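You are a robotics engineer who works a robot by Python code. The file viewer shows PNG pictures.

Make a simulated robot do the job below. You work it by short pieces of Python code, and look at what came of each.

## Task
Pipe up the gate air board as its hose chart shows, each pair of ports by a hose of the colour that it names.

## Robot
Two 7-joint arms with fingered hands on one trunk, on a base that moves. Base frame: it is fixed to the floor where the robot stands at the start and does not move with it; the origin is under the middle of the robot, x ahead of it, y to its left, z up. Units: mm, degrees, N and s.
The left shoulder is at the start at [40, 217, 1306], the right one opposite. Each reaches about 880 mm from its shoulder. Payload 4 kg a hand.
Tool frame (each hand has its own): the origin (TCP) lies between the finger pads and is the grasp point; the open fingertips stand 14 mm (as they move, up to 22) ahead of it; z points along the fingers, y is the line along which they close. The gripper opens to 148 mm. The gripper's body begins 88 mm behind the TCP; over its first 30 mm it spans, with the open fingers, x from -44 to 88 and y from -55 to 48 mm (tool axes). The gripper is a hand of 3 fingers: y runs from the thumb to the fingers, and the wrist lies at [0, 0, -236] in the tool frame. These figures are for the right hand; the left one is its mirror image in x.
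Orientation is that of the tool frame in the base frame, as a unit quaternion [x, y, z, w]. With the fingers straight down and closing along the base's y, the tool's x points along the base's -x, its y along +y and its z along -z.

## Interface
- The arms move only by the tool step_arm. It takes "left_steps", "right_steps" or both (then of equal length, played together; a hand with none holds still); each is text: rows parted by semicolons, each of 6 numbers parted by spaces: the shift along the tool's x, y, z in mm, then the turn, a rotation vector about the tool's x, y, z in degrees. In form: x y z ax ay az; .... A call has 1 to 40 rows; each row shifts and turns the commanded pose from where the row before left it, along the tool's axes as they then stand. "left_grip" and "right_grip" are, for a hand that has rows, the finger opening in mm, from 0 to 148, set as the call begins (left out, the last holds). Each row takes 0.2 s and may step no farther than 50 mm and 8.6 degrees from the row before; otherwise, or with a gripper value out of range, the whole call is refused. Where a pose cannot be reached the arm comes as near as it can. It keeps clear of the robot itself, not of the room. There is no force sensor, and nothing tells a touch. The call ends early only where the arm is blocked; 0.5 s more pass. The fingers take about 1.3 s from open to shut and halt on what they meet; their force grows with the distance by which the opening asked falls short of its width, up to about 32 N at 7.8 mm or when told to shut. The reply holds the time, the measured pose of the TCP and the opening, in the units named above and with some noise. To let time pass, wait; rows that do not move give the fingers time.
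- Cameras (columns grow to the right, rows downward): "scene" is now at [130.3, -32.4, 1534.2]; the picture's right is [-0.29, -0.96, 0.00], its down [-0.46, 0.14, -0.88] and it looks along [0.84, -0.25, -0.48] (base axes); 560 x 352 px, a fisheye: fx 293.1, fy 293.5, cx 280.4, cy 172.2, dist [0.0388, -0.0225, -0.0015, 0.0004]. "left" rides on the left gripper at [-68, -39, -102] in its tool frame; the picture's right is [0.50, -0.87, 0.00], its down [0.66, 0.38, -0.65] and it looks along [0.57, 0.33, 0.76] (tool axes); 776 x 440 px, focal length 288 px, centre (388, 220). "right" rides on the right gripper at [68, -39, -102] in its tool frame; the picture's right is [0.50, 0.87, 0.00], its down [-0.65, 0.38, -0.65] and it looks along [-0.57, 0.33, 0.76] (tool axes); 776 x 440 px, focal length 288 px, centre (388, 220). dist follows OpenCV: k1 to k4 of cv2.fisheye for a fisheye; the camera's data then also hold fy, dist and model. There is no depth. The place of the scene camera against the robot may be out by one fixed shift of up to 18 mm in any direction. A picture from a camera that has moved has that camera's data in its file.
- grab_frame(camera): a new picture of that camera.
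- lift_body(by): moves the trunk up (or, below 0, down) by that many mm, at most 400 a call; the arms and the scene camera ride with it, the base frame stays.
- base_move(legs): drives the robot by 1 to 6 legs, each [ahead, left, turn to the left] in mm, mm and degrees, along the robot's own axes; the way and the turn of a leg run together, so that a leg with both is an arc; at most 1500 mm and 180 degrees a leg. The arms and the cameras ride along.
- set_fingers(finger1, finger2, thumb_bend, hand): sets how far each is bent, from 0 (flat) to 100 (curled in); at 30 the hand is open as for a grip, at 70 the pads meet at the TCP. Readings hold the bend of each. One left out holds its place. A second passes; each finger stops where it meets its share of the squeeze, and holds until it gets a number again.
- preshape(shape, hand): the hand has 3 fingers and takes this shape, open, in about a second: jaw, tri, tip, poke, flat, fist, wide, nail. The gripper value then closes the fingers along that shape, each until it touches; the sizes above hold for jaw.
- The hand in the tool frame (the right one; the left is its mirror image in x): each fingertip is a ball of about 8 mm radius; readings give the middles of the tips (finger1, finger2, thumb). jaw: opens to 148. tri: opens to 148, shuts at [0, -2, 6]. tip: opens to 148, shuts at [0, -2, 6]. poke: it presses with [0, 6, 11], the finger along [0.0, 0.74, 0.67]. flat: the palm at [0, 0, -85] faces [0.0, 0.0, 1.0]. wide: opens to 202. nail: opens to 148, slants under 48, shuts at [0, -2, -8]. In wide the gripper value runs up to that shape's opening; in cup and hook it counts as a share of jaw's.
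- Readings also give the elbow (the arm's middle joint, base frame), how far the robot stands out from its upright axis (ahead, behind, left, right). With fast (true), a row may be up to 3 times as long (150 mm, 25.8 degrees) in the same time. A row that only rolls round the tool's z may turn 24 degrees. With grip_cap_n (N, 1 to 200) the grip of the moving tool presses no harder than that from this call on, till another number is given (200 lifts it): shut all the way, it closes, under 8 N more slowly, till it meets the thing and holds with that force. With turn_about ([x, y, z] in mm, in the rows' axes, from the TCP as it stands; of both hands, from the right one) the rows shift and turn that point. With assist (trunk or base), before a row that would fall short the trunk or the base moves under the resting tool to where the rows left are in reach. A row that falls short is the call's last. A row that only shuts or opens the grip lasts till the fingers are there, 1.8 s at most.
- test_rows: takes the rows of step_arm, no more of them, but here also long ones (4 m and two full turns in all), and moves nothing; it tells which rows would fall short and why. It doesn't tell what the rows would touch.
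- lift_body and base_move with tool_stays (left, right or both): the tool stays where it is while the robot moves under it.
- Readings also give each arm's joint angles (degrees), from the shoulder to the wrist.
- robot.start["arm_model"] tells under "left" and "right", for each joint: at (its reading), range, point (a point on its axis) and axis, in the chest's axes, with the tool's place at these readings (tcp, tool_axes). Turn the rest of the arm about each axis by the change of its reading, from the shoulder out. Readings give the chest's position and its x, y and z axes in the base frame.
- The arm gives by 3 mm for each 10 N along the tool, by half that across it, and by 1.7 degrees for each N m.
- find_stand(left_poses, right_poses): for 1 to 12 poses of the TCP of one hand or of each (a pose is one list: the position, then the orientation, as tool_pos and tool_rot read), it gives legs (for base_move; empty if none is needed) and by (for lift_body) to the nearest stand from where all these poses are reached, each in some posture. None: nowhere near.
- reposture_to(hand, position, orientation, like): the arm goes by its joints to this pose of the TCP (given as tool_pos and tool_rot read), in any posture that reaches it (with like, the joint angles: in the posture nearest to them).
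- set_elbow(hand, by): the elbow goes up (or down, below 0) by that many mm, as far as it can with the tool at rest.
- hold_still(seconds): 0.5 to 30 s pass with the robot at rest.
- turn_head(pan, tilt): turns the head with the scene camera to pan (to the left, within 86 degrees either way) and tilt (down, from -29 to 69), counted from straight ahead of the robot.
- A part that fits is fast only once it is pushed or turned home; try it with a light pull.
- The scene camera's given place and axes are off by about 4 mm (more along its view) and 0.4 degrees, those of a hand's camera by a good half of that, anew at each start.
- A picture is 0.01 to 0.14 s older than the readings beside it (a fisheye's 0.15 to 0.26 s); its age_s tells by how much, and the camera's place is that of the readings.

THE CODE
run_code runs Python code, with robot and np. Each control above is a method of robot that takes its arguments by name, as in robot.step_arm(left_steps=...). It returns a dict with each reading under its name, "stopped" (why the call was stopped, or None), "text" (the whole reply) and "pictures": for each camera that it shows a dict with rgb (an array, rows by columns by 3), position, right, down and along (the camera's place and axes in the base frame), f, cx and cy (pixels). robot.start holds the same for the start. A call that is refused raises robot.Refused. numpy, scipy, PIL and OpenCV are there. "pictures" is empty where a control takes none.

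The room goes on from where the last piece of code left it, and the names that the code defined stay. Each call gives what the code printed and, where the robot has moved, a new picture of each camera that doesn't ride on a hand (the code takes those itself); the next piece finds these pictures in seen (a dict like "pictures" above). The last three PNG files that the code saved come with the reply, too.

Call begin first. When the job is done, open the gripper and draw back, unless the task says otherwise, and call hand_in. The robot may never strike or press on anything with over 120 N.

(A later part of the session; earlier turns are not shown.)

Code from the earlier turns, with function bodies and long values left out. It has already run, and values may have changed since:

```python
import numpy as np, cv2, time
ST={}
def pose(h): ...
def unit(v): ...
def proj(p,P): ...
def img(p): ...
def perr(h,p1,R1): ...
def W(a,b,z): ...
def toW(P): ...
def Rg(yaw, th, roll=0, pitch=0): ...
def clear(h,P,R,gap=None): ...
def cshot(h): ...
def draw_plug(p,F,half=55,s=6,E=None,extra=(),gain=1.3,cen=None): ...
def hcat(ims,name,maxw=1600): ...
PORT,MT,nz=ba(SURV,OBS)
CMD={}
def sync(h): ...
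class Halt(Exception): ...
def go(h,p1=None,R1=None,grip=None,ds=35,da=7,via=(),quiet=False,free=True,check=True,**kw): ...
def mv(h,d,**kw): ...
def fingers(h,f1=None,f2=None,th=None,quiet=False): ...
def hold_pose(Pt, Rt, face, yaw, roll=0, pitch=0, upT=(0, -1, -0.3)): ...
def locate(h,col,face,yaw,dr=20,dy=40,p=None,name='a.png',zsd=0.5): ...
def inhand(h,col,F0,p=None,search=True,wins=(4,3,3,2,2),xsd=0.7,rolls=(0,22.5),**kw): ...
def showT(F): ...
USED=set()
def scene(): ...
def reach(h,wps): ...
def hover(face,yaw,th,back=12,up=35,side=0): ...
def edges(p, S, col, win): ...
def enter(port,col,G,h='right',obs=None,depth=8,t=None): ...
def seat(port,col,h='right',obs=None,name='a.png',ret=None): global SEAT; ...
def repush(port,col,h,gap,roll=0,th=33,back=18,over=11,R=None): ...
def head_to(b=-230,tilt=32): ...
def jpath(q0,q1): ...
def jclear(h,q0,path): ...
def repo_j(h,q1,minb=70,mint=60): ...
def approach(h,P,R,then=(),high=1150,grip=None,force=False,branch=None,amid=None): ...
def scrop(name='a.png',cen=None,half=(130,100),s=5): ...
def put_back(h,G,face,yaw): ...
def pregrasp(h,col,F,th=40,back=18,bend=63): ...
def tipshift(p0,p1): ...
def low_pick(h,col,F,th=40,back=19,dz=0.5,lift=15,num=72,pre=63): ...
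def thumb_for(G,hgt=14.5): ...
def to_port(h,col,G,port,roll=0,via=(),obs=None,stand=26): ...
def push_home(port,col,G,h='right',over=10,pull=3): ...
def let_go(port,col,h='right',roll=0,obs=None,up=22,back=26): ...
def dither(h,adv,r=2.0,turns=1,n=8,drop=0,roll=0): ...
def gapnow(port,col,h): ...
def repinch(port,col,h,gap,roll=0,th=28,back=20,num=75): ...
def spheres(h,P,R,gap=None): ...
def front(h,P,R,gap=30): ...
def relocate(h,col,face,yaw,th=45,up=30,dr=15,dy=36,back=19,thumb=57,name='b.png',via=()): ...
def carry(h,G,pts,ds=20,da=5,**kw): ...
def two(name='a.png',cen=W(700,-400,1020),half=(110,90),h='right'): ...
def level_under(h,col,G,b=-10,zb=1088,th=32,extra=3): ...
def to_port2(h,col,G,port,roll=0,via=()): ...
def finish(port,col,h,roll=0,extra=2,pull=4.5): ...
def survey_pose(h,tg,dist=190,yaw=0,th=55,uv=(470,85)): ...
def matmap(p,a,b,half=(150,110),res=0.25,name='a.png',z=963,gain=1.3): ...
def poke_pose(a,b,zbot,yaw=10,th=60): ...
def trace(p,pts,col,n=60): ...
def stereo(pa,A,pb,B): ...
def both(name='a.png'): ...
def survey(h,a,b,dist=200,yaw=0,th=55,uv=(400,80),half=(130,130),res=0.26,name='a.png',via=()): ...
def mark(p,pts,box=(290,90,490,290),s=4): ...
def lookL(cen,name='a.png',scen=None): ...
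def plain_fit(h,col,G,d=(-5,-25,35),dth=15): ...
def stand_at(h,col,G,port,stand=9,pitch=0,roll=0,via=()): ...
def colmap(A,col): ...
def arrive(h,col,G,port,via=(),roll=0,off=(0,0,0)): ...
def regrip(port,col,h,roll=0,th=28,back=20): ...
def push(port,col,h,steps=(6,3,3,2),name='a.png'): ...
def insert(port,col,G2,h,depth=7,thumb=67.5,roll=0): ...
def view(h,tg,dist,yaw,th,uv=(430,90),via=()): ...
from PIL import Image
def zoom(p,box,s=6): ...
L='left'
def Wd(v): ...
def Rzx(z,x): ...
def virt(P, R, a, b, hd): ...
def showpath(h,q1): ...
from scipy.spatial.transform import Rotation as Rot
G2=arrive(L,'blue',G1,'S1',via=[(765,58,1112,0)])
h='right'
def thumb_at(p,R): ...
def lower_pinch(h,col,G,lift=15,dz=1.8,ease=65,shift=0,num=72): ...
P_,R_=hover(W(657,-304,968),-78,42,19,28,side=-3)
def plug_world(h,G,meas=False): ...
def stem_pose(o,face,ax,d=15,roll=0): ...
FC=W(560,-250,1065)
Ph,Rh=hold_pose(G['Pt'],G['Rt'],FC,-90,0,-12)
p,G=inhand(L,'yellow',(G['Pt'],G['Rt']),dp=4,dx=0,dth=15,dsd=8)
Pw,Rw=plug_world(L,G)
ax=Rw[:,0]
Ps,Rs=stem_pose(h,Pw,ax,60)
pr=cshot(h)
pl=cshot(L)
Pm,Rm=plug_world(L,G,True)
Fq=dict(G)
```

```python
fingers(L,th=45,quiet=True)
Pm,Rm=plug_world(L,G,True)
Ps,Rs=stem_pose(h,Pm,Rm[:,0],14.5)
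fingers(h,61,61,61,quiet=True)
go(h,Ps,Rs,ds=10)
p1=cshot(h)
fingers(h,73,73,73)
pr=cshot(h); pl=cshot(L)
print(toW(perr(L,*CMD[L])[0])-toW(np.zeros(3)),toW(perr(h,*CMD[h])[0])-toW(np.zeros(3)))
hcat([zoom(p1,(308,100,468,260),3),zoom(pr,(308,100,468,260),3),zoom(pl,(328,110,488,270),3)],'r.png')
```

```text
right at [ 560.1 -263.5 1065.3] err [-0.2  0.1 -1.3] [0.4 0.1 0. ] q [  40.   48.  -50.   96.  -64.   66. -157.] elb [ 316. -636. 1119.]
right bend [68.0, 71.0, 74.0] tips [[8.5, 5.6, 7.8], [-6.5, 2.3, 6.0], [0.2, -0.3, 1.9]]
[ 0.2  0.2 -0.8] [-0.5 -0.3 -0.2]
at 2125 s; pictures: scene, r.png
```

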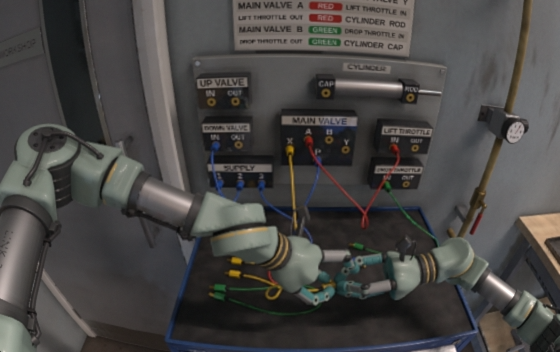

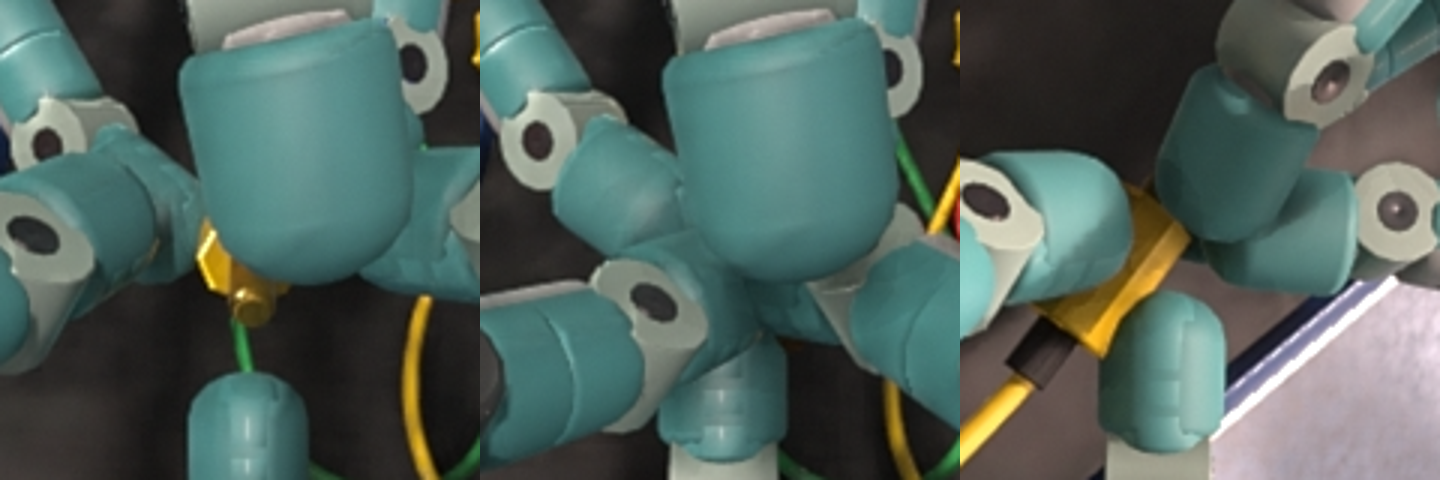

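```python
fingers(h,60,60,60)
mv(h,Rm[:,0]*40,ds=15,quiet=True)
p,G1=inhand(L,'yellow',(G['Pt'],G['Rt']),dp=6,dx=3,dth=30,dsd=15); showT(G1); print(ST['left_fingertips'])
pr=cshot(h)
hcat([draw_plug(p,G1,55,5,G1['E'][0],gain=1.3),zoom(pr,(328,80,448,200),5)],'a.png')
```

```text
right bend [60.0, 60.0, 60.0] tips [[21.0, 12.4, 6.5], [-23.4, 14.0, 6.1], [0.1, -26.2, 5.7]]
   in tool: face [ 2.3 -0.9 22.9] tip [  2.  -12.   31.5] theta 52.3 side -1.3 pinch [-14.8   5.1   8.8] n 74 36 med 0.30 sd [0.1 0.3 0.4 2.3 0.7 0.4]
[[-9.1, 4.8, 6.0], [13.7, 4.5, 5.7], [-0.5, -53.8, 5.7]]
at 2128 s; pictures: scene, a.png
```

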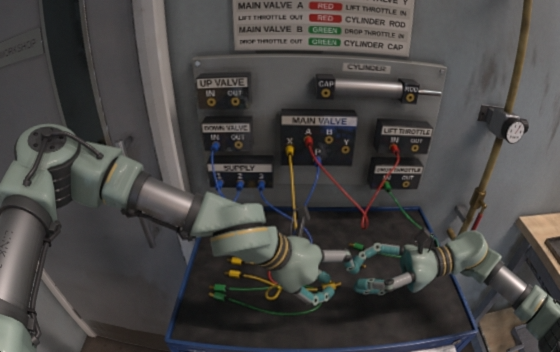

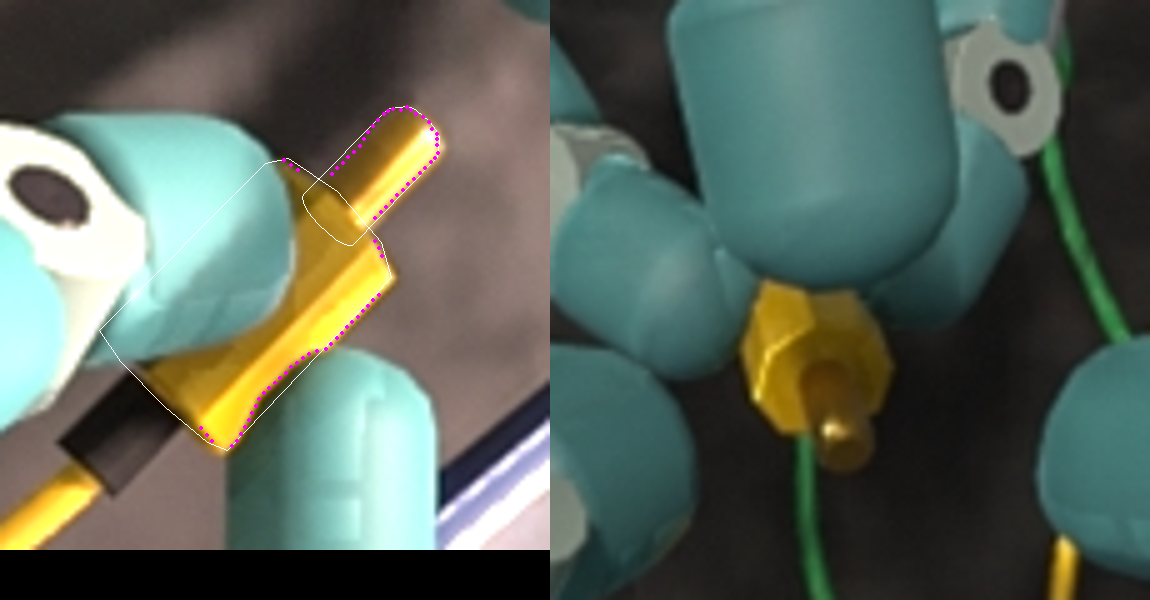

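```python
go(h,W(560,-520,1120),CMD[h][1],ds=30)
wps=[hold_pose(G1['Pt'],G1['Rt'],W(590,-280,1010),-88,0)]
P_,R_=hold_pose(G1['Pt'],G1['Rt'],W(628,-316,982),-86,0)
R_=Rg(-86,52); P_=W(628,-316,982)-R_@G1['Pt']
go(L,P_,R_,via=[(W(590,-265,1025),R_)],ds=10,da=4)
p,G2=inhand(L,'yellow',(G1['Pt'],G1['Rt']),dp=6,dx=3,dth=30,dsd=15); showT(G2)
go(L,P_+Wd((0,0,-13)),R_,ds=5)
fingers(L,60,60,55)
P_,R_=hover(W(624,-308,968),-100,44,19,26,side=-3)
go(L,P_,R_,ds=12,da=5)
pl=cshot(L); img(pl).resize((1164,660),Image.BICUBIC).save('l.png')
F=locate(L,'yellow',W(624,-306,968),-108,dr=20,dy=40,p=pl,name='a.png')
```

```text
Traceback (most recent call last):
  File "code311", line 1, in <module>
    go(h,W(560,-520,1120),CMD[h][1],ds=30)
    ~~^^^^^^^^^^^^^^^^^^^^^^^^^^^^^^^^^^^^
Halt: right hand would fall short: row 5, 6, 7, 8 (row 5: joint 7 at its end (1 is at the shoulder); short by 15.0 mm and 1.0 degrees; another posture of the arm reaches the last pose; with assist the robot looks for a place from which the rows are in reach)
right fingertips at the last pose, as now bent (base frame): [[678.0, -375.0, 1132.0], [659.0, -388.0, 1092.0], [634.0, -386.0, 1132.0]]
at 2128 s; pictures: scene
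```

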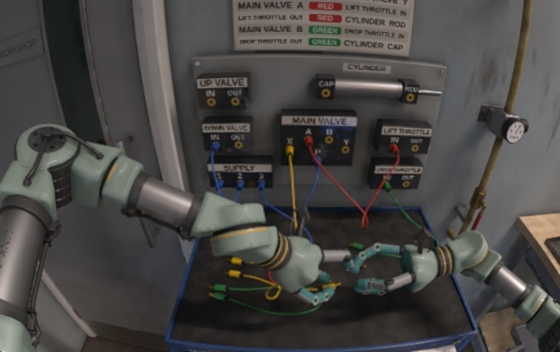

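```python
go(h,W(560,-560,1150),Rg(65,35),via=[(W(560,-370,1090),CMD[h][1])],ds=30)
R_=Rg(-86,52); P_=W(628,-316,982)-R_@G1['Pt']
go(L,P_,R_,via=[(W(590,-265,1025),R_)],ds=10,da=4)
p,G2=inhand(L,'yellow',(G1['Pt'],G1['Rt']),dp=6,dx=3,dth=30,dsd=15); showT(G2)
go(L,P_+Wd((0,0,-13)),R_,ds=5)
fingers(L,60,60,55)
P_,R_=hover(W(624,-308,968),-100,44,19,26,side=-3)
go(L,P_,R_,ds=12,da=5)
pl=cshot(L); img(pl).resize((1164,660),Image.BICUBIC).save('l.png')
F=locate(L,'yellow',W(624,-306,968),-108,dr=20,dy=40,p=pl,name='a.png')
```

```text
right at [ 559.8 -559.4 1149. ] err [-0.2  0.6 -1. ] [-0.1 -0.2  0.1] q [ 48.  84. -46.  93. -66.  76. -90.] elb [ 194. -740. 1278.]
left at [ 629.9 -302.   999. ] err [ 0.6 -0.9 -0.5] [-0.1  0.1  0.2] q [  90.    8. -113.   78.  -76.   37.  -39.] elb [ 496.   77. 1292.]
   in tool: face [ 3.3 -0.7 23. ] tip [  3.5 -12.3  30.8] theta 56.1 side 1.0 pinch [-13.8   7.2   8.7] n 70 36 med 0.13 sd [0.2 0.3 0.5 2.7 0.4 0.7]
left at [ 631.2 -299.7  987.6] err [1.9 1.3 1.1] [ 0.  -0.   0.2] q [  88.    7. -113.   78.  -76.   36.  -39.] elb [ 496.   76. 1283.]
left bend [60.0, 59.0, 55.0] tips [[-23.0, 12.3, 6.8], [23.8, 13.2, 5.3], [0.4, -36.2, 5.1]]
left at [ 623.9 -291.9 1005.7] err [ 0.2  0.4 -0.7] [-0.   0.1  0.3] q [  81.   11. -101.   70.  -67.   52.  -75.] elb [ 490.   97. 1243.]
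score 1.05 face [ 619.  -303.6  968. ] yaw -130.2 pitch -0.0 n 52 15 med 0.16 inl 0.96 sd [0.1 0.1 0.2 1.8 0.4 0.2]
at 2139 s; pictures: scene, l.png, a.png
```

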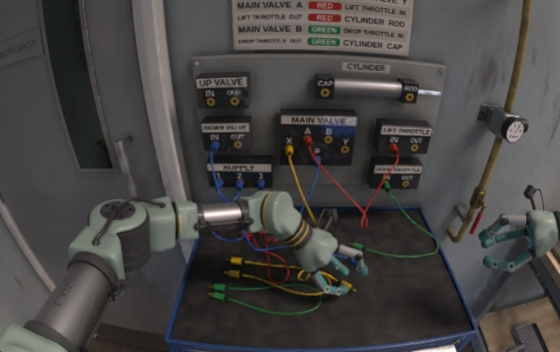

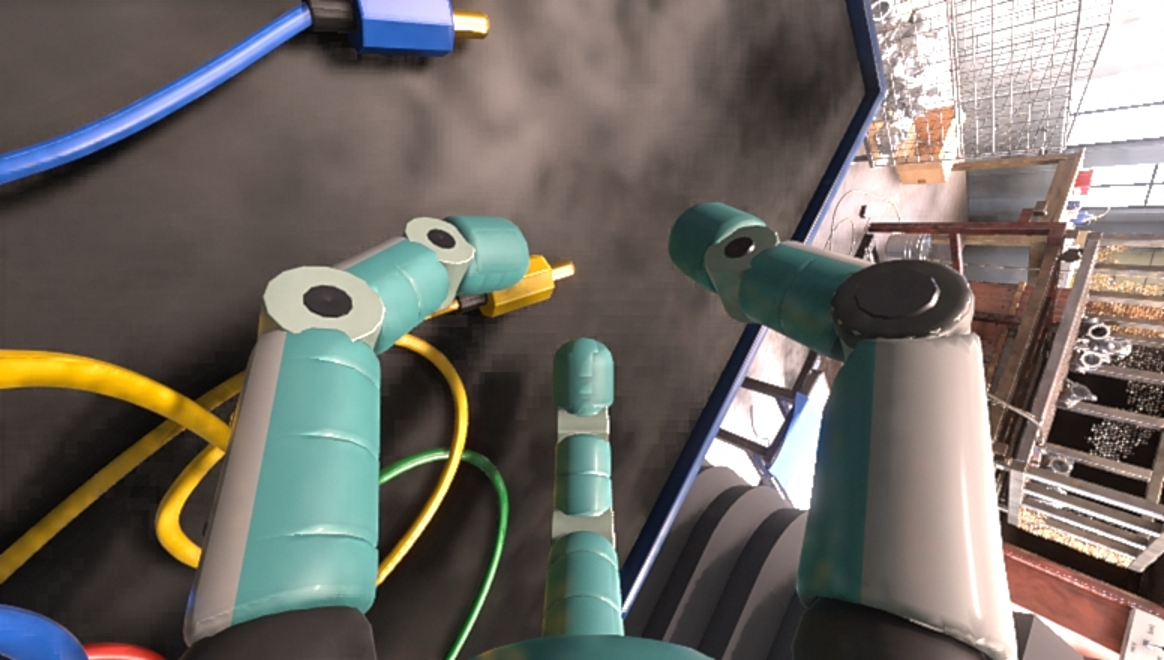

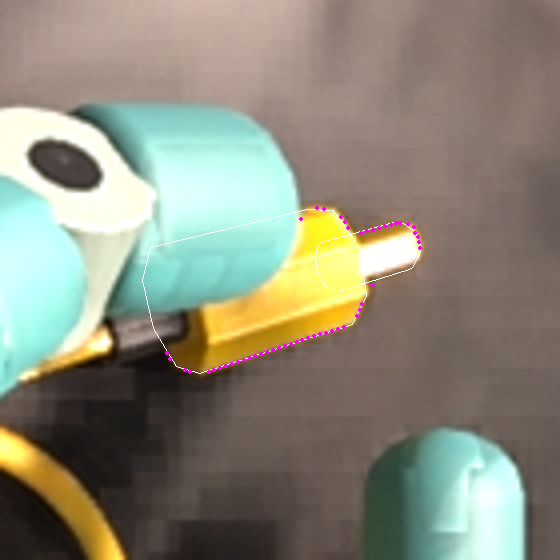

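```python
ZC={'left':969.7,'right':968.4}
def pinch_at(h,F,yawh,th,back,up=0):
    R=Rg(yawh,th); t=np.array(ST[h+'_fingertips'])[:2]; mid=t.mean(0); mid[0]=0; mid[1]=t[:,1].max()
    ax=F['R'][:,0].copy(); ax[2]=0; X=F['P']-back*unit(ax); X=np.r_[X[:2],ZC[h]+up]
    return X-R@mid,R
def low2(h,col,F,yawh=None,th=37,back=20,num=73,lift=15,pre=62.5,thumb=62):
    yh=F['yaw'] if yawh is None else yawh
    fingers(h,60,60,57,quiet=True)
    go(h,*pinch_at(h,F,yh,th,back,14),ds=12,da=5,quiet=True)
    F=locate(h,col,F['P'],F['yaw'],dr=8,dy=14,name=None)
    if yawh is None: yh=F['yaw']
    fingers(h,pre,pre,57,quiet=True)
    go(h,*pinch_at(h,F,yh,th,back,12),ds=8,quiet=True,free=False)
    go(h,*pinch_at(h,F,yh,th,back,1.0),ds=6,quiet=True,free=False)
    try:
        F2=locate(h,col,F['P'],F['yaw'],dr=7,dy=12,name=None)
        if F2['n']>30: F=F2
    except Halt: pass
    go(h,*pinch_at(h,F,yh,th,back,0.6),ds=6,quiet=True,free=False)
    fingers(h,64.7,64.7,57,quiet=True)
    go(h,*pinch_at(h,F,yh,th,back,0.0),ds=6,free=False)
    fingers(h,num,num)
    P,R=pose(h); G0=(R.T@(F['P']-P),R.T@F['R'])
    mv(h,Wd((0,0,lift)),ds=6,quiet=True)
    fingers(h,th=thumb,quiet=True)
    p,G1=inhand(h,col,G0,dp=4,dx=0,dth=15,dsd=10); showT(G1); print(ST[h+'_fingertips'])
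    draw_plug(p,G1,55,5,G1['E'][0],gain=1.3).save('b.png')
    return G1
print(clear(L,*pinch_at(L,F,-117,37,20)))
G=low2(L,'yellow',F,yawh=-117)
```

```text
{'board': 72.3, 'table': 0.9}
score 1.30 face [ 619.  -299.3  968. ] yaw -133.0 pitch -0.0 n 59 14 med 0.15 inl 0.98 sd [0.1 0.1 0.2 1.8 0.4 0.3]
score 1.31 face [ 618.9 -300.3  968. ] yaw -133.0 pitch 0.1 n 69 15 med 0.14 inl 0.96 sd [0.1 0.1 0.1 1.6 0.4 0.3]
left at [ 633.3 -286.9  980.5] err [ 1.1 -0.5 -0.1] [ 0.  -0.1  0.1] q [  75.   -1.  -97.   35.  -62.   85. -122.] elb [ 482.   23. 1205.]
left bend [67.0, 67.0, 56.0] tips [[-13.2, 3.8, 7.1], [14.1, 2.4, 7.7], [0.1, -33.3, 5.9]]
   in tool: face [ 5.5 -1.5 28.5] tip [ 8.4 -6.3 41.3] theta 20.6 side 12.0 pinch [-22.3   0.9   2.9] n 39 9 med 0.25 sd [0.5 0.3 0.6 1.7 0.5 0.5]
[[-13.2, 3.8, 7.1], [14.6, 2.8, 7.0], [0.1, -23.1, 5.7]]
at 2151 s; pictures: scene, b.png
```

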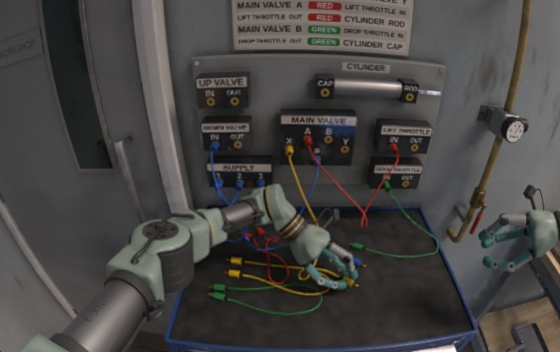

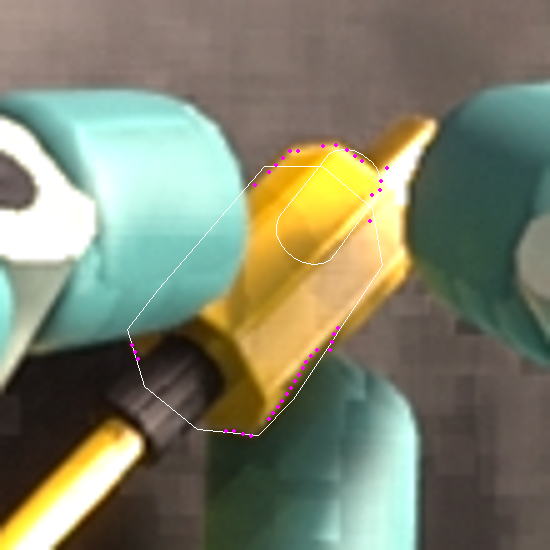

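```python
fingers(L,th=57,quiet=True)
def guessT(th,side,back,hgt=3,mid=None,h=None):
    ax=unit(np.array([np.tan(np.radians(side)),-np.sin(np.radians(th)),np.cos(np.radians(th))]))
    up=np.array([0,-np.cos(np.radians(th)),-np.sin(np.radians(th))]); up=unit(up-ax*(up@ax))
    if mid is None: mid=np.array(ST[h+'_fingertips'])[:2].mean(0)
    return mid+ax*back-up*hgt, np.c_[ax,np.cross(up,ax),up]
p=cshot(L); ims=[]
for th,sd in ((38,14),(38,8),(43,10)):
    p,G1=inhand(L,'yellow',guessT(th,sd,20,h=L),p=p,dp=3,dx=0,dth=6,dsd=5); showT(G1)
    ims.append(draw_plug(p,G1,55,5,G1['E'][0],gain=1.1))
hcat(ims,'a.png')
```

```text
in tool: face [ 3.2 -7.2 24.5] tip [  5.2 -16.2  35. ] theta 40.6 side 8.2 pinch [-20.2  -0.3   3.3] n 64 15 med 0.26 sd [0.3 0.2 0.3 2.1 0.6 0.4]
   in tool: face [ 3.2 -7.3 24.4] tip [  5.3 -16.2  35. ] theta 40.1 side 8.4 pinch [-20.3  -0.4   3.1] n 65 16 med 0.22 sd [0.3 0.2 0.3 1.9 0.6 0.4]
   in tool: face [ 3.3 -7.2 24.5] tip [  5.3 -16.2  35. ] theta 40.5 side 8.2 pinch [-20.2  -0.3   3.3] n 65 16 med 0.26 sd [0.3 0.2 0.3 2.1 0.6 0.4]
at 2153 s; pictures: scene, a.png
```

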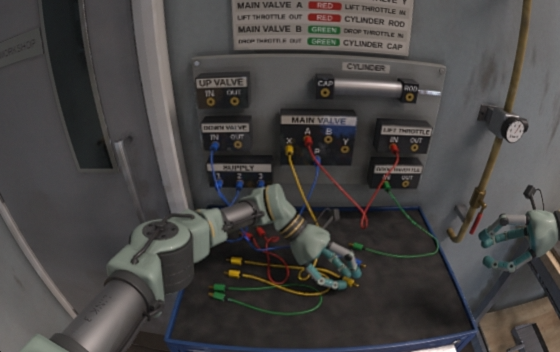

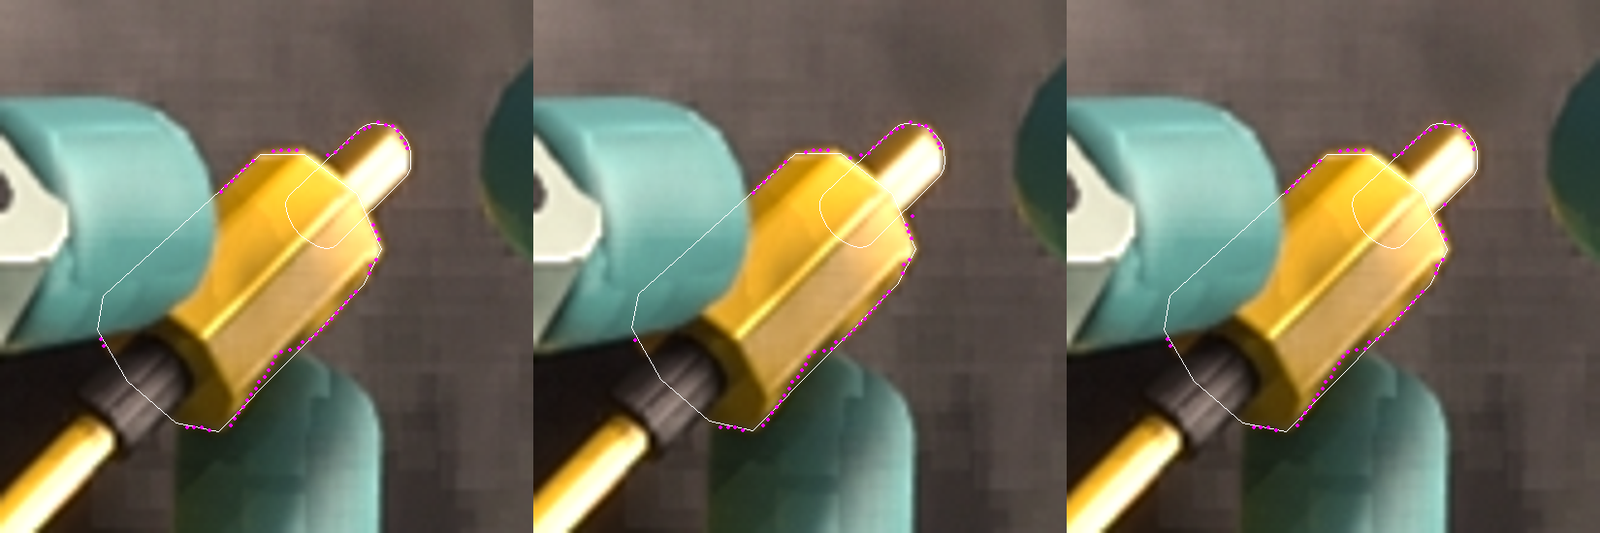

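```python
G=G1
fingers(L,th=63.5,quiet=True)
head_to(-120,26)
carry(L,G,[(600,-280,1040,-115),(590,-210,1130,-75),(630,-120,1240,-30),(720,-45,1320,0)],ds=14,da=4)
fingers(L,th=59,quiet=True)
p,G1=inhand(L,'yellow',(G['Pt'],G['Rt']),dp=4,dx=0,dth=15,dsd=5); showT(G1); print(ST['left_fingertips'])
hcat([img(p),draw_plug(p,G1,55,4,G1['E'][0],gain=1.1)],'a.png')
```

```text
left at [ 695.8  -46.  1331.6] err [-0.7 -0.3  1.2] [ 0.1 -0.2  0.1] q [ 130.   24. -110.  106. -135.   94.   62.] elb [ 404.  178. 1516.]
   in tool: face [ 2.1 -7.3 24.8] tip [  3.2 -16.5  35.3] theta 41.1 side 4.5 pinch [-20.4  -0.6   3.6] n 71 26 med 0.19 sd [0.3 0.1 0.4 4.3 0.4 0.6]
[[-13.2, 3.8, 7.1], [14.6, 2.8, 7.0], [-0.2, -29.1, 6.3]]
at 2165 s; pictures: scene, a.png
```

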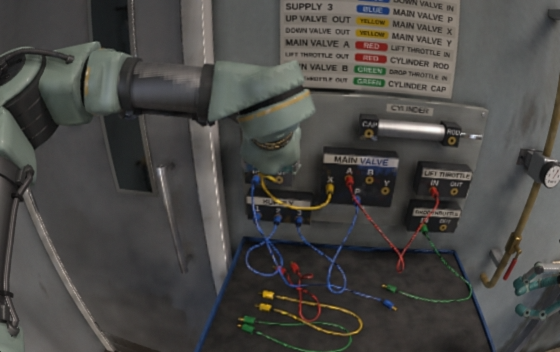

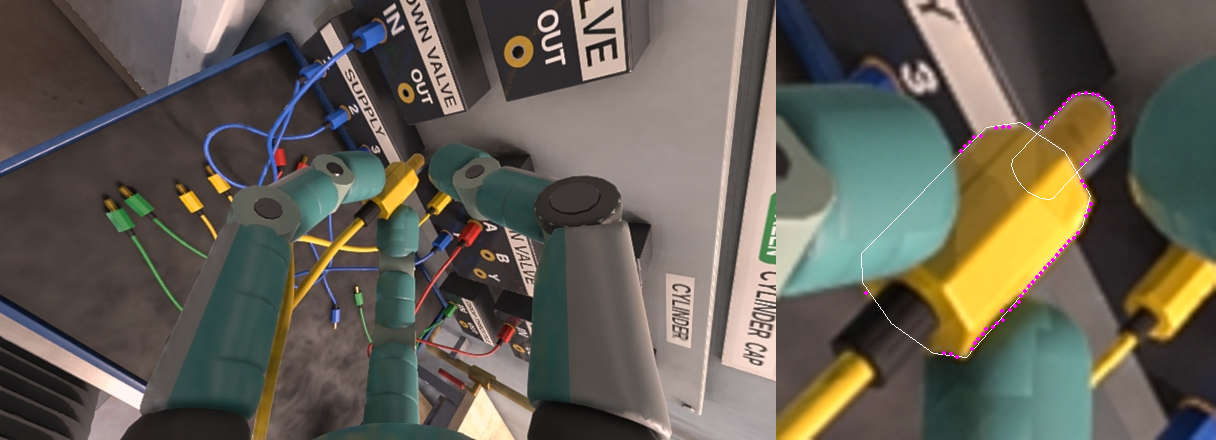

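```python
fingers(L,th=60.5,quiet=True)
G2=arrive(L,'yellow',G1,'UOUT')
print(reach(L,[(PORT['UOUT']+Wd((-25,0,10)),Rg(0,28))])[:150])
```

```text
left at [ 784.4  -35.6 1336.3] err [-0.6 -0.8  0.6] [-0.2 -0.2  0. ] q [ 122.   22. -108.   85. -130.   82.   47.] elb [ 433.  171. 1483.]
   in tool: face [ 3.4 -6.8 26.6] tip [  5.1 -15.6  37.3] theta 39.1 side 7.2 pinch [-21.7  -0.5   4.4] n 67 25 med 0.26 sd [0.5 0.2 0.5 4.  0.5 0.3]
[[-13.2, 3.8, 7.1], [14.6, 2.8, 7.0], [0.0, -27.7, 5.7]]
left at [ 800.8  -33.4 1337.4] err [0.4 1.5 1. ] [ 0.1  0.1 -0.2] q [ 122.   20. -109.   82. -133.   83.   48.] elb [ 434.  152. 1484.]
   rings [('UIN', 9.81, 60), ('UOUT', 9.74, 35)] cam fix [ 0.9 -0.6  0.7]
   tip-port [-9.  -0.1  0.5] yaw -0.3 pitch -0.0
every row is in reach
left fingertips at the last pose, as now bent (base frame): [[814.0, 156.0, 1329.0], [820.0, 129.0, 1329.0], [829.0, 146.0, 1356
at 2170 s; pictures: scene, a.png
```

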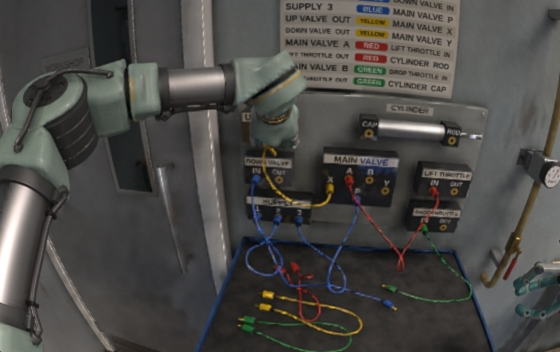

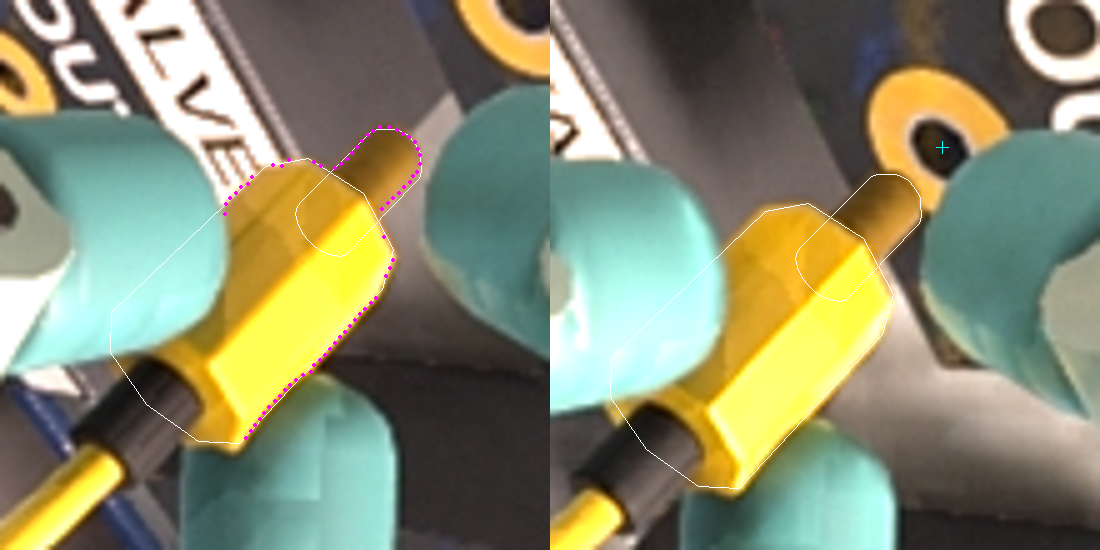

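```python
p,G3=inhand(L,'yellow',(G1['Pt'],G1['Rt']),dp=3,dx=0,dth=8,dsd=5); showT(G3)
def meanG(Gs):
    G=dict(Gs[-1]); G['Pt']=np.mean([g['Pt'] for g in Gs],0)
    ax=unit(np.mean([g['Rt'][:,0] for g in Gs],0)); y=Gs[-1]['Rt'][:,1]; y=unit(y-ax*(y@ax)); G['Rt']=np.c_[ax,y,np.cross(ax,y)]
    return G
Gm=meanG([G1,G2,G3]); print(Gm['Pt']+14*Gm['Rt'][:,0])
G2=stand_at(L,'yellow',Gm,'UOUT',9)
g=insert('UOUT','yellow',G2,L)
print(g,USED)
```

```text
in tool: face [ 1.8 -7.7 24.3] tip [  2.6 -17.5  34.3] theta 44.6 side 3.5 pinch [-20.   -0.5   4.3] n 60 17 med 0.17 sd [0.5 0.2 0.6 3.1 1.8 1. ]
[  3.6 -16.6  35.6]
left at [ 802.1  -35.4 1336.4] err [ 0.4 -0.6  0.2] [-0.   0.  -0.1] q [ 121.   20. -107.   80. -129.   82.   44.] elb [ 437.  158. 1477.]
   rings [('UIN', 9.67, 60), ('UOUT', 9.67, 40)] cam fix [ 0.  -0.5  0. ]
   tip-port [-8.9 -0.2  0.3] yaw -0.2 pitch 0.2
left at [ 815.1  -34.5 1336.6] err [-2.6  0.2  0.6] [ 0.1 -0.1 -0.1] q [ 120.   19. -107.   75. -128.   80.   41.] elb [ 443.  145. 1473.]
   rings [('UIN', 9.69, 60)] cam fix [-0.2 -0.  -0.1]
   tip-port [ 5.8 -0.4 -0.1] yaw -0.3 pitch 0.0
left bend [67.0, 67.0, 67.0] tips [[-12.3, 4.3, 6.9], [12.7, 3.3, 6.6], [-0.1, -14.1, 5.6]]
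  seat UOUT left [-6.3 -0.3  0.2] coarse 4.0 n 24 med 0.30 ['UIN']
     yield [-2.4 -1.7  1.1] [[-12.6, 5.6, 8.0], [13.5, 5.0, 6.9], [-0.1, -14.1, 5.6]]
  seat UOUT left [-4.4 -0.1  0.1] coarse 3.0 n 28 med 0.23 ['UIN']
     yield [-2.6 -1.   1.9] [[-13.0, 6.1, 7.8], [13.5, 5.0, 6.9], [-0.1, -14.1, 5.6]]
  seat UOUT left [-2.7  0.   0. ] coarse 1.0 n 28 med 0.27 ['UIN']
     yield [-3.2 -2.2  2.2] [[-13.0, 6.1, 7.8], [12.1, 6.0, 6.9], [-0.1, -14.1, 5.6]]
gap 2.7314818308889537
  seat UOUT left [-2.4  0.2 -0. ] coarse 0.0 n 49 med 0.07 ['UIN']
     yield [ 0.5 -0.1 -0.3] [[-20.5, 12.3, 5.6], [20.9, 11.7, 5.7], [-0.2, -19.1, 5.5]]
free gap 2.358241645645339
left bend [67.0, 66.0, 66.0] tips [[-12.4, 5.2, 6.8], [14.6, 5.3, 5.4], [0.4, -16.0, 5.6]]
     yield [-3.1 -0.  -0.4] [[-12.0, 5.5, 6.2], [13.8, 5.9, 5.9], [0.5, -12.3, 5.4]]
     yield [-4.7 -0.6  1.4] [[-13.1, 5.6, 6.1], [13.1, 6.6, 6.0], [0.0, -11.0, 4.5]]
  seat UOUT left [ 0.4  0.  -0. ] coarse 1.0 n 14 med 0.07 ['UIN']
     yield [-5.4 -0.6 -0.9] [[-12.9, 6.4, 6.0], [13.1, 6.6, 6.0], [0.2, -10.3, 4.5]]
gap -0.3629265929648148
  push yield [-5.3 -1.  -0.3]
  seat UOUT left [ 0.3 -0.   0. ] coarse 1.0 n 15 med 0.06 ['UIN']
     yield [ 2.1 -0.  -0.3] [[-12.1, 4.9, 5.2], [14.7, 4.6, 5.2], [-0.2, -10.9, 4.8]]
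  gap under pull -0.3179342342515473
  seat UOUT left [-0.9 -0.1  0.1] coarse 0.0 n 38 med 0.08 ['UIN']
-0.3629265929648148 {'RIN', 'S3', 'A', 'P', 'S2', 'DIN', 'X', 'S1', 'UOUT', 'LIN'}
at 2219 s; pictures: scene, b.png, c.png, a.png
```

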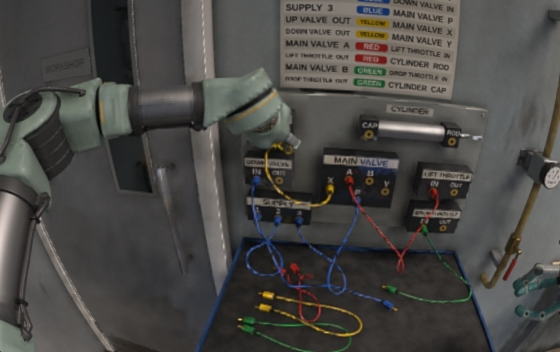

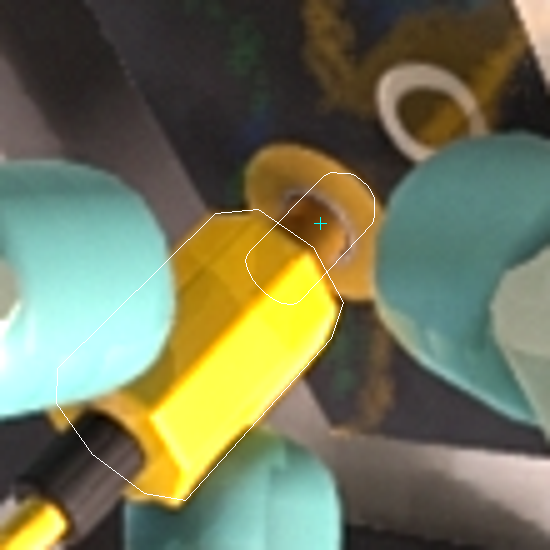

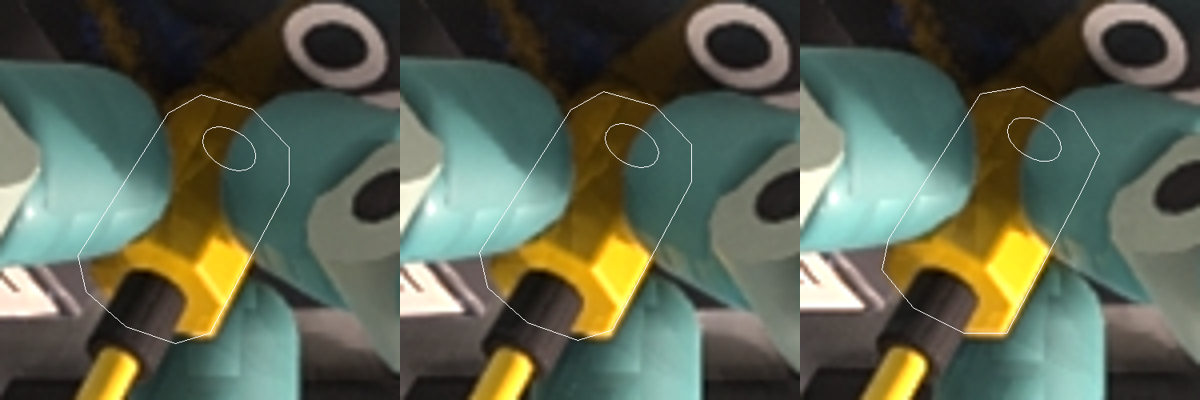

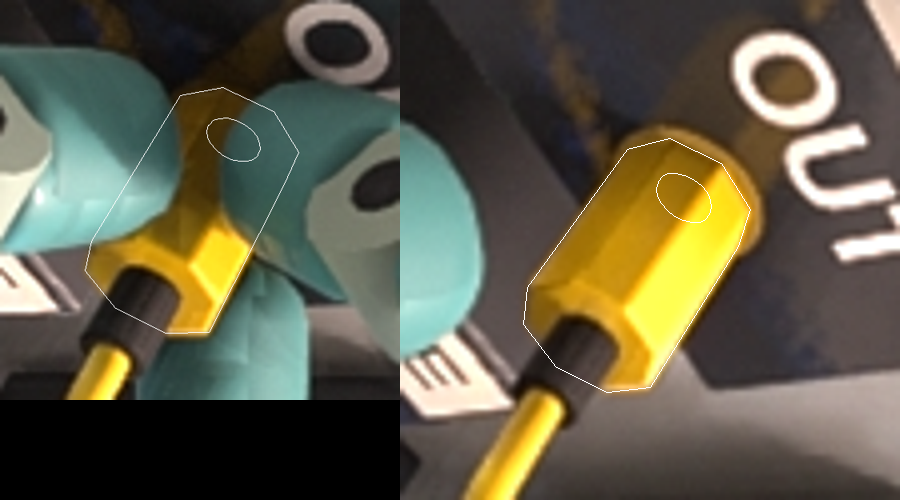

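```python
P0,R0=CMD[L]
go(L,P0+Wd((-60,10,40)),R0,ds=15)
go(L,W(580,100,1330),Rg(-20,45),ds=30)
head_to(-220)
h='right'
fingers(h,58,58,55,quiet=True)
go(h,W(650,-385,1040),Rg(55,50),via=[(W(590,-450,1100),Rg(58,48))],ds=25)
pr=cshot(h); img(pr).resize((1164,660),Image.BICUBIC).save('r.png')
scene(); scrop('c.png')
F=locate(h,'blue',W(688,-352,968),-125,dr=25,dy=40,p=pr,name='a.png')
```

```text
left at [ 743.4  -23.1 1394.1] err [ 0.1  1.4 -0.4] [ 0.3 -0.2 -0. ] q [ 128.   31. -106.  103. -142.   81.   57.] elb [ 395.  219. 1502.]
left at [ 580.4  100.2 1330.6] err [0.4 0.2 0.6] [-0.4 -0.2 -0. ] q [ 136.   66. -106.  125. -111.   78.   21.] elb [ 257.  379. 1428.]
right at [ 651.1 -384.9 1040.6] err [1.1 0.1 0.6] [0.1 0.2 0.2] q [  58.   57.  -59.  103. -114.   68.  -36.] elb [ 331. -669. 1198.]
score 1.52 face [ 691.7 -338.8  967.9] yaw -129.6 pitch 0.2 n 70 26 med 0.22 inl 0.74 sd [0.1 0.1 0.2 1.9 0.5 0.4]
at 2229 s; pictures: scene, r.png, c.png, a.png
```

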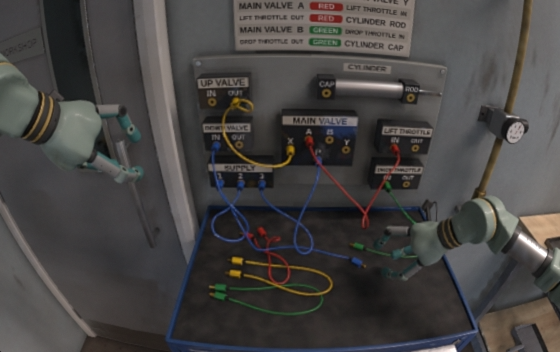

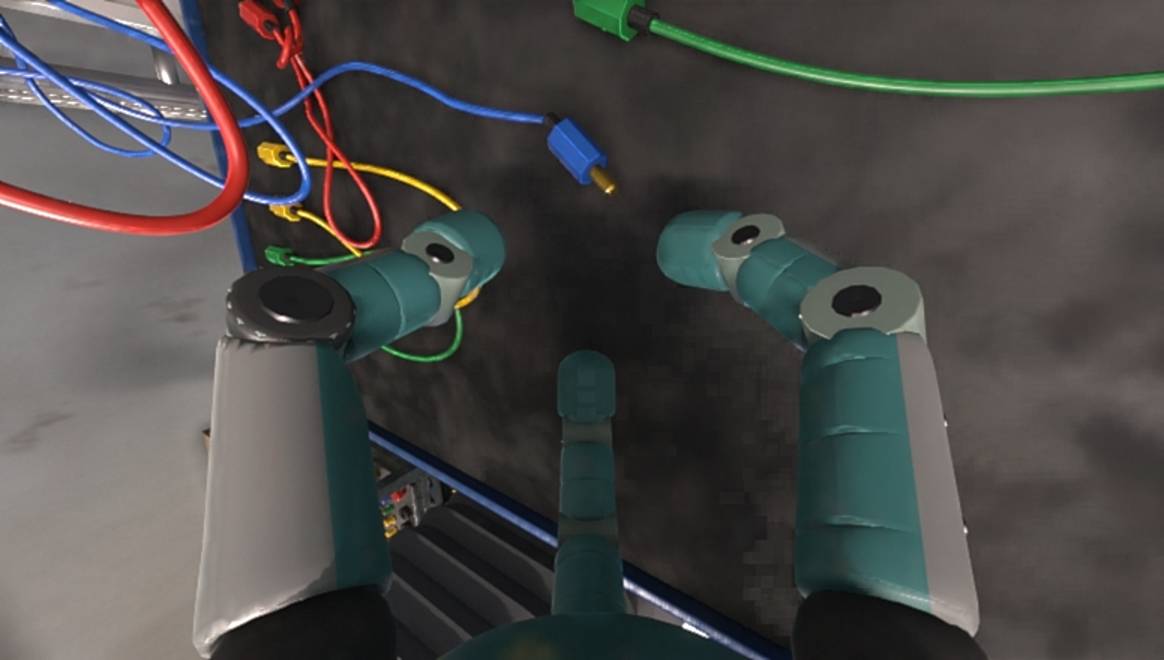

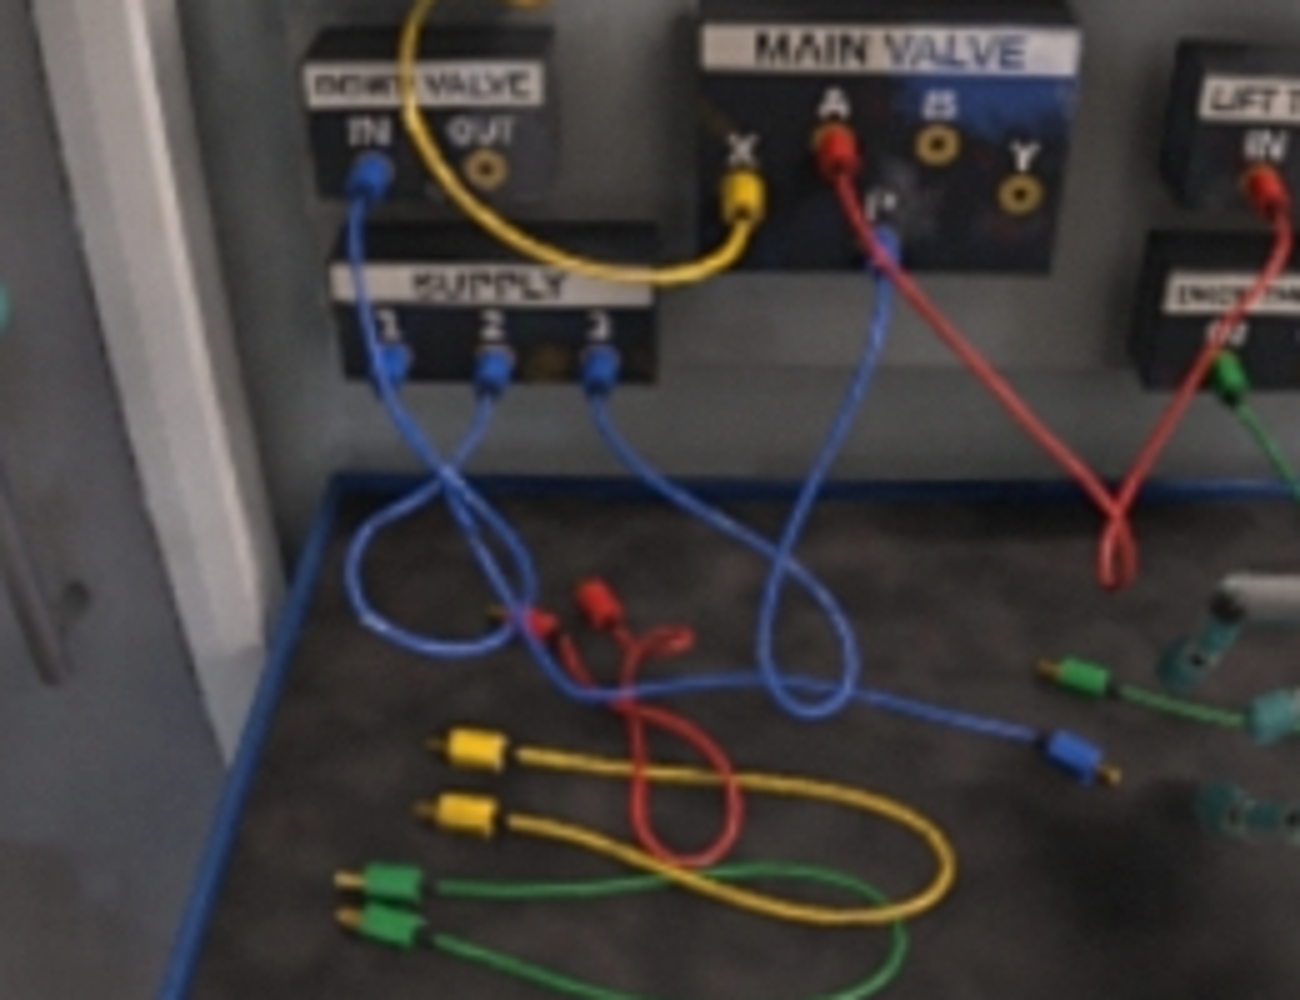

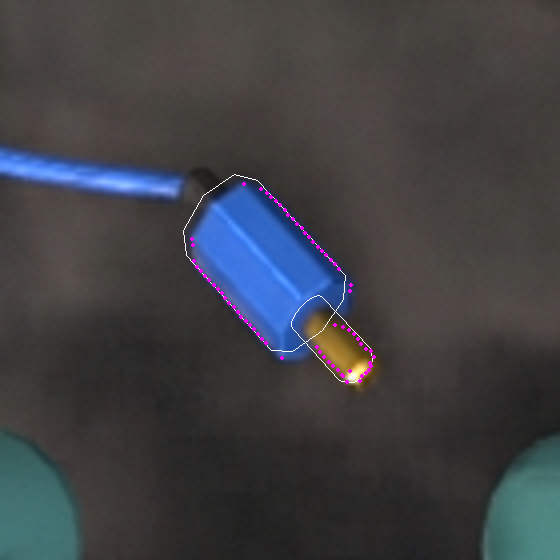

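```python
def rev_pick(h,col,F,th=50,back=12,lift=15,num=72,yawh=None):
    yh=F['yaw']+180 if yawh is None else yawh
    fingers(h,60,60,50,quiet=True)
    go(h,*pinch_at(h,F,yh,th,back,22),ds=14,da=5,quiet=True)
    try:
        F2=locate(h,col,F['P'],F['yaw'],dr=8,dy=14,name='a.png')
        if F2['n']>35: F=F2
    except Halt: pass
    fingers(h,62.5,62.5,50,quiet=True)
    go(h,*pinch_at(h,F,yh,th,back,14),ds=8,quiet=True,free=False)
    go(h,*pinch_at(h,F,yh,th,back,1.0),ds=6,free=False)
    fingers(h,num,num)
    P,R=pose(h); G=dict(Pt=R.T@(F['P']-P),Rt=R.T@F['R'],yh=yh-F['yaw'],th=th)
    mv(h,Wd((0,0,lift)),ds=6,quiet=True)
    p=cshot(h); zoom(p,(308,100,468,260),3).save('b.png'); print(ST[h+'_fingertips'])
    return G
def rev_pose(G,face,yaw):
    R=Rg(yaw+G['yh'],G['th']); return face-R@G['Pt'],R
Gr=rev_pick(h,'blue',F)
go(h,*rev_pose(Gr,W(590,-312,983),-103),via=[rev_pose(Gr,W(630,-330,995),-115)],ds=12,da=4)
go(h,*rev_pose(Gr,W(590,-312,968.5),-103),ds=6)
fingers(h,59,59,50)
mv(h,Wd((0,-10,40)),ds=12)
pr=cshot(h); img(pr).resize((1164,660),Image.BICUBIC).save('r.png')
F=locate(h,'blue',W(590,-312,968),-105,dr=25,dy=40,p=pr,name='a.png')
```

```text
score 1.55 face [ 690.3 -339.8  967.9] yaw -129.7 pitch 0.1 n 75 39 med 0.10 inl 0.97 sd [0.1 0.1 0.2 1.7 0.5 0.3]
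right at [ 702.6 -326.3  981.8] err [ 1.2  0.1 -0.3] [ 0.2  0.1 -0.3] q [  57.   44.  -64.   93. -124.   62.  -26.] elb [ 377. -610. 1165.]
right bend [69.0, 67.0, 50.0] tips [[10.2, 2.2, 7.2], [-11.5, 2.8, 7.2], [0.0, -44.4, 5.9]]
[[9.6, 3.7, 7.4], [-11.0, 3.1, 7.9], [0.0, -44.4, 5.9]]
right at [ 594.9 -296.2  998.4] err [ 0.  -1.8  1.5] [-0.1  0.1 -0.2] q [  58.   50.  -66.  105. -109.   68.  -50.] elb [ 360. -637. 1175.]
right at [ 595.6 -293.9  982.6] err [0.7 0.5 0.2] [-0.  -0.1 -0.1] q [  56.   49.  -67.  104. -109.   66.  -51.] elb [ 360. -636. 1169.]
right bend [59.0, 59.0, 50.0] tips [[24.1, 15.5, 6.3], [-25.3, 14.9, 5.7], [0.0, -44.4, 5.9]]
right at [ 596.9 -302.8 1021.2] err [-0.2  1.2 -1.3] [-0.4  0.1 -0.1] q [  60.   51.  -66.  106. -108.   70.  -51.] elb [ 354. -646. 1190.]
score 1.50 face [ 586.3 -306.4  968. ] yaw -120.4 pitch 0.1 n 61 34 med 0.08 inl 1.00 sd [0.1 0.1 0.2 1.8 0.5 0.4]
at 2244 s; pictures: scene, b.png, r.png, a.png
```

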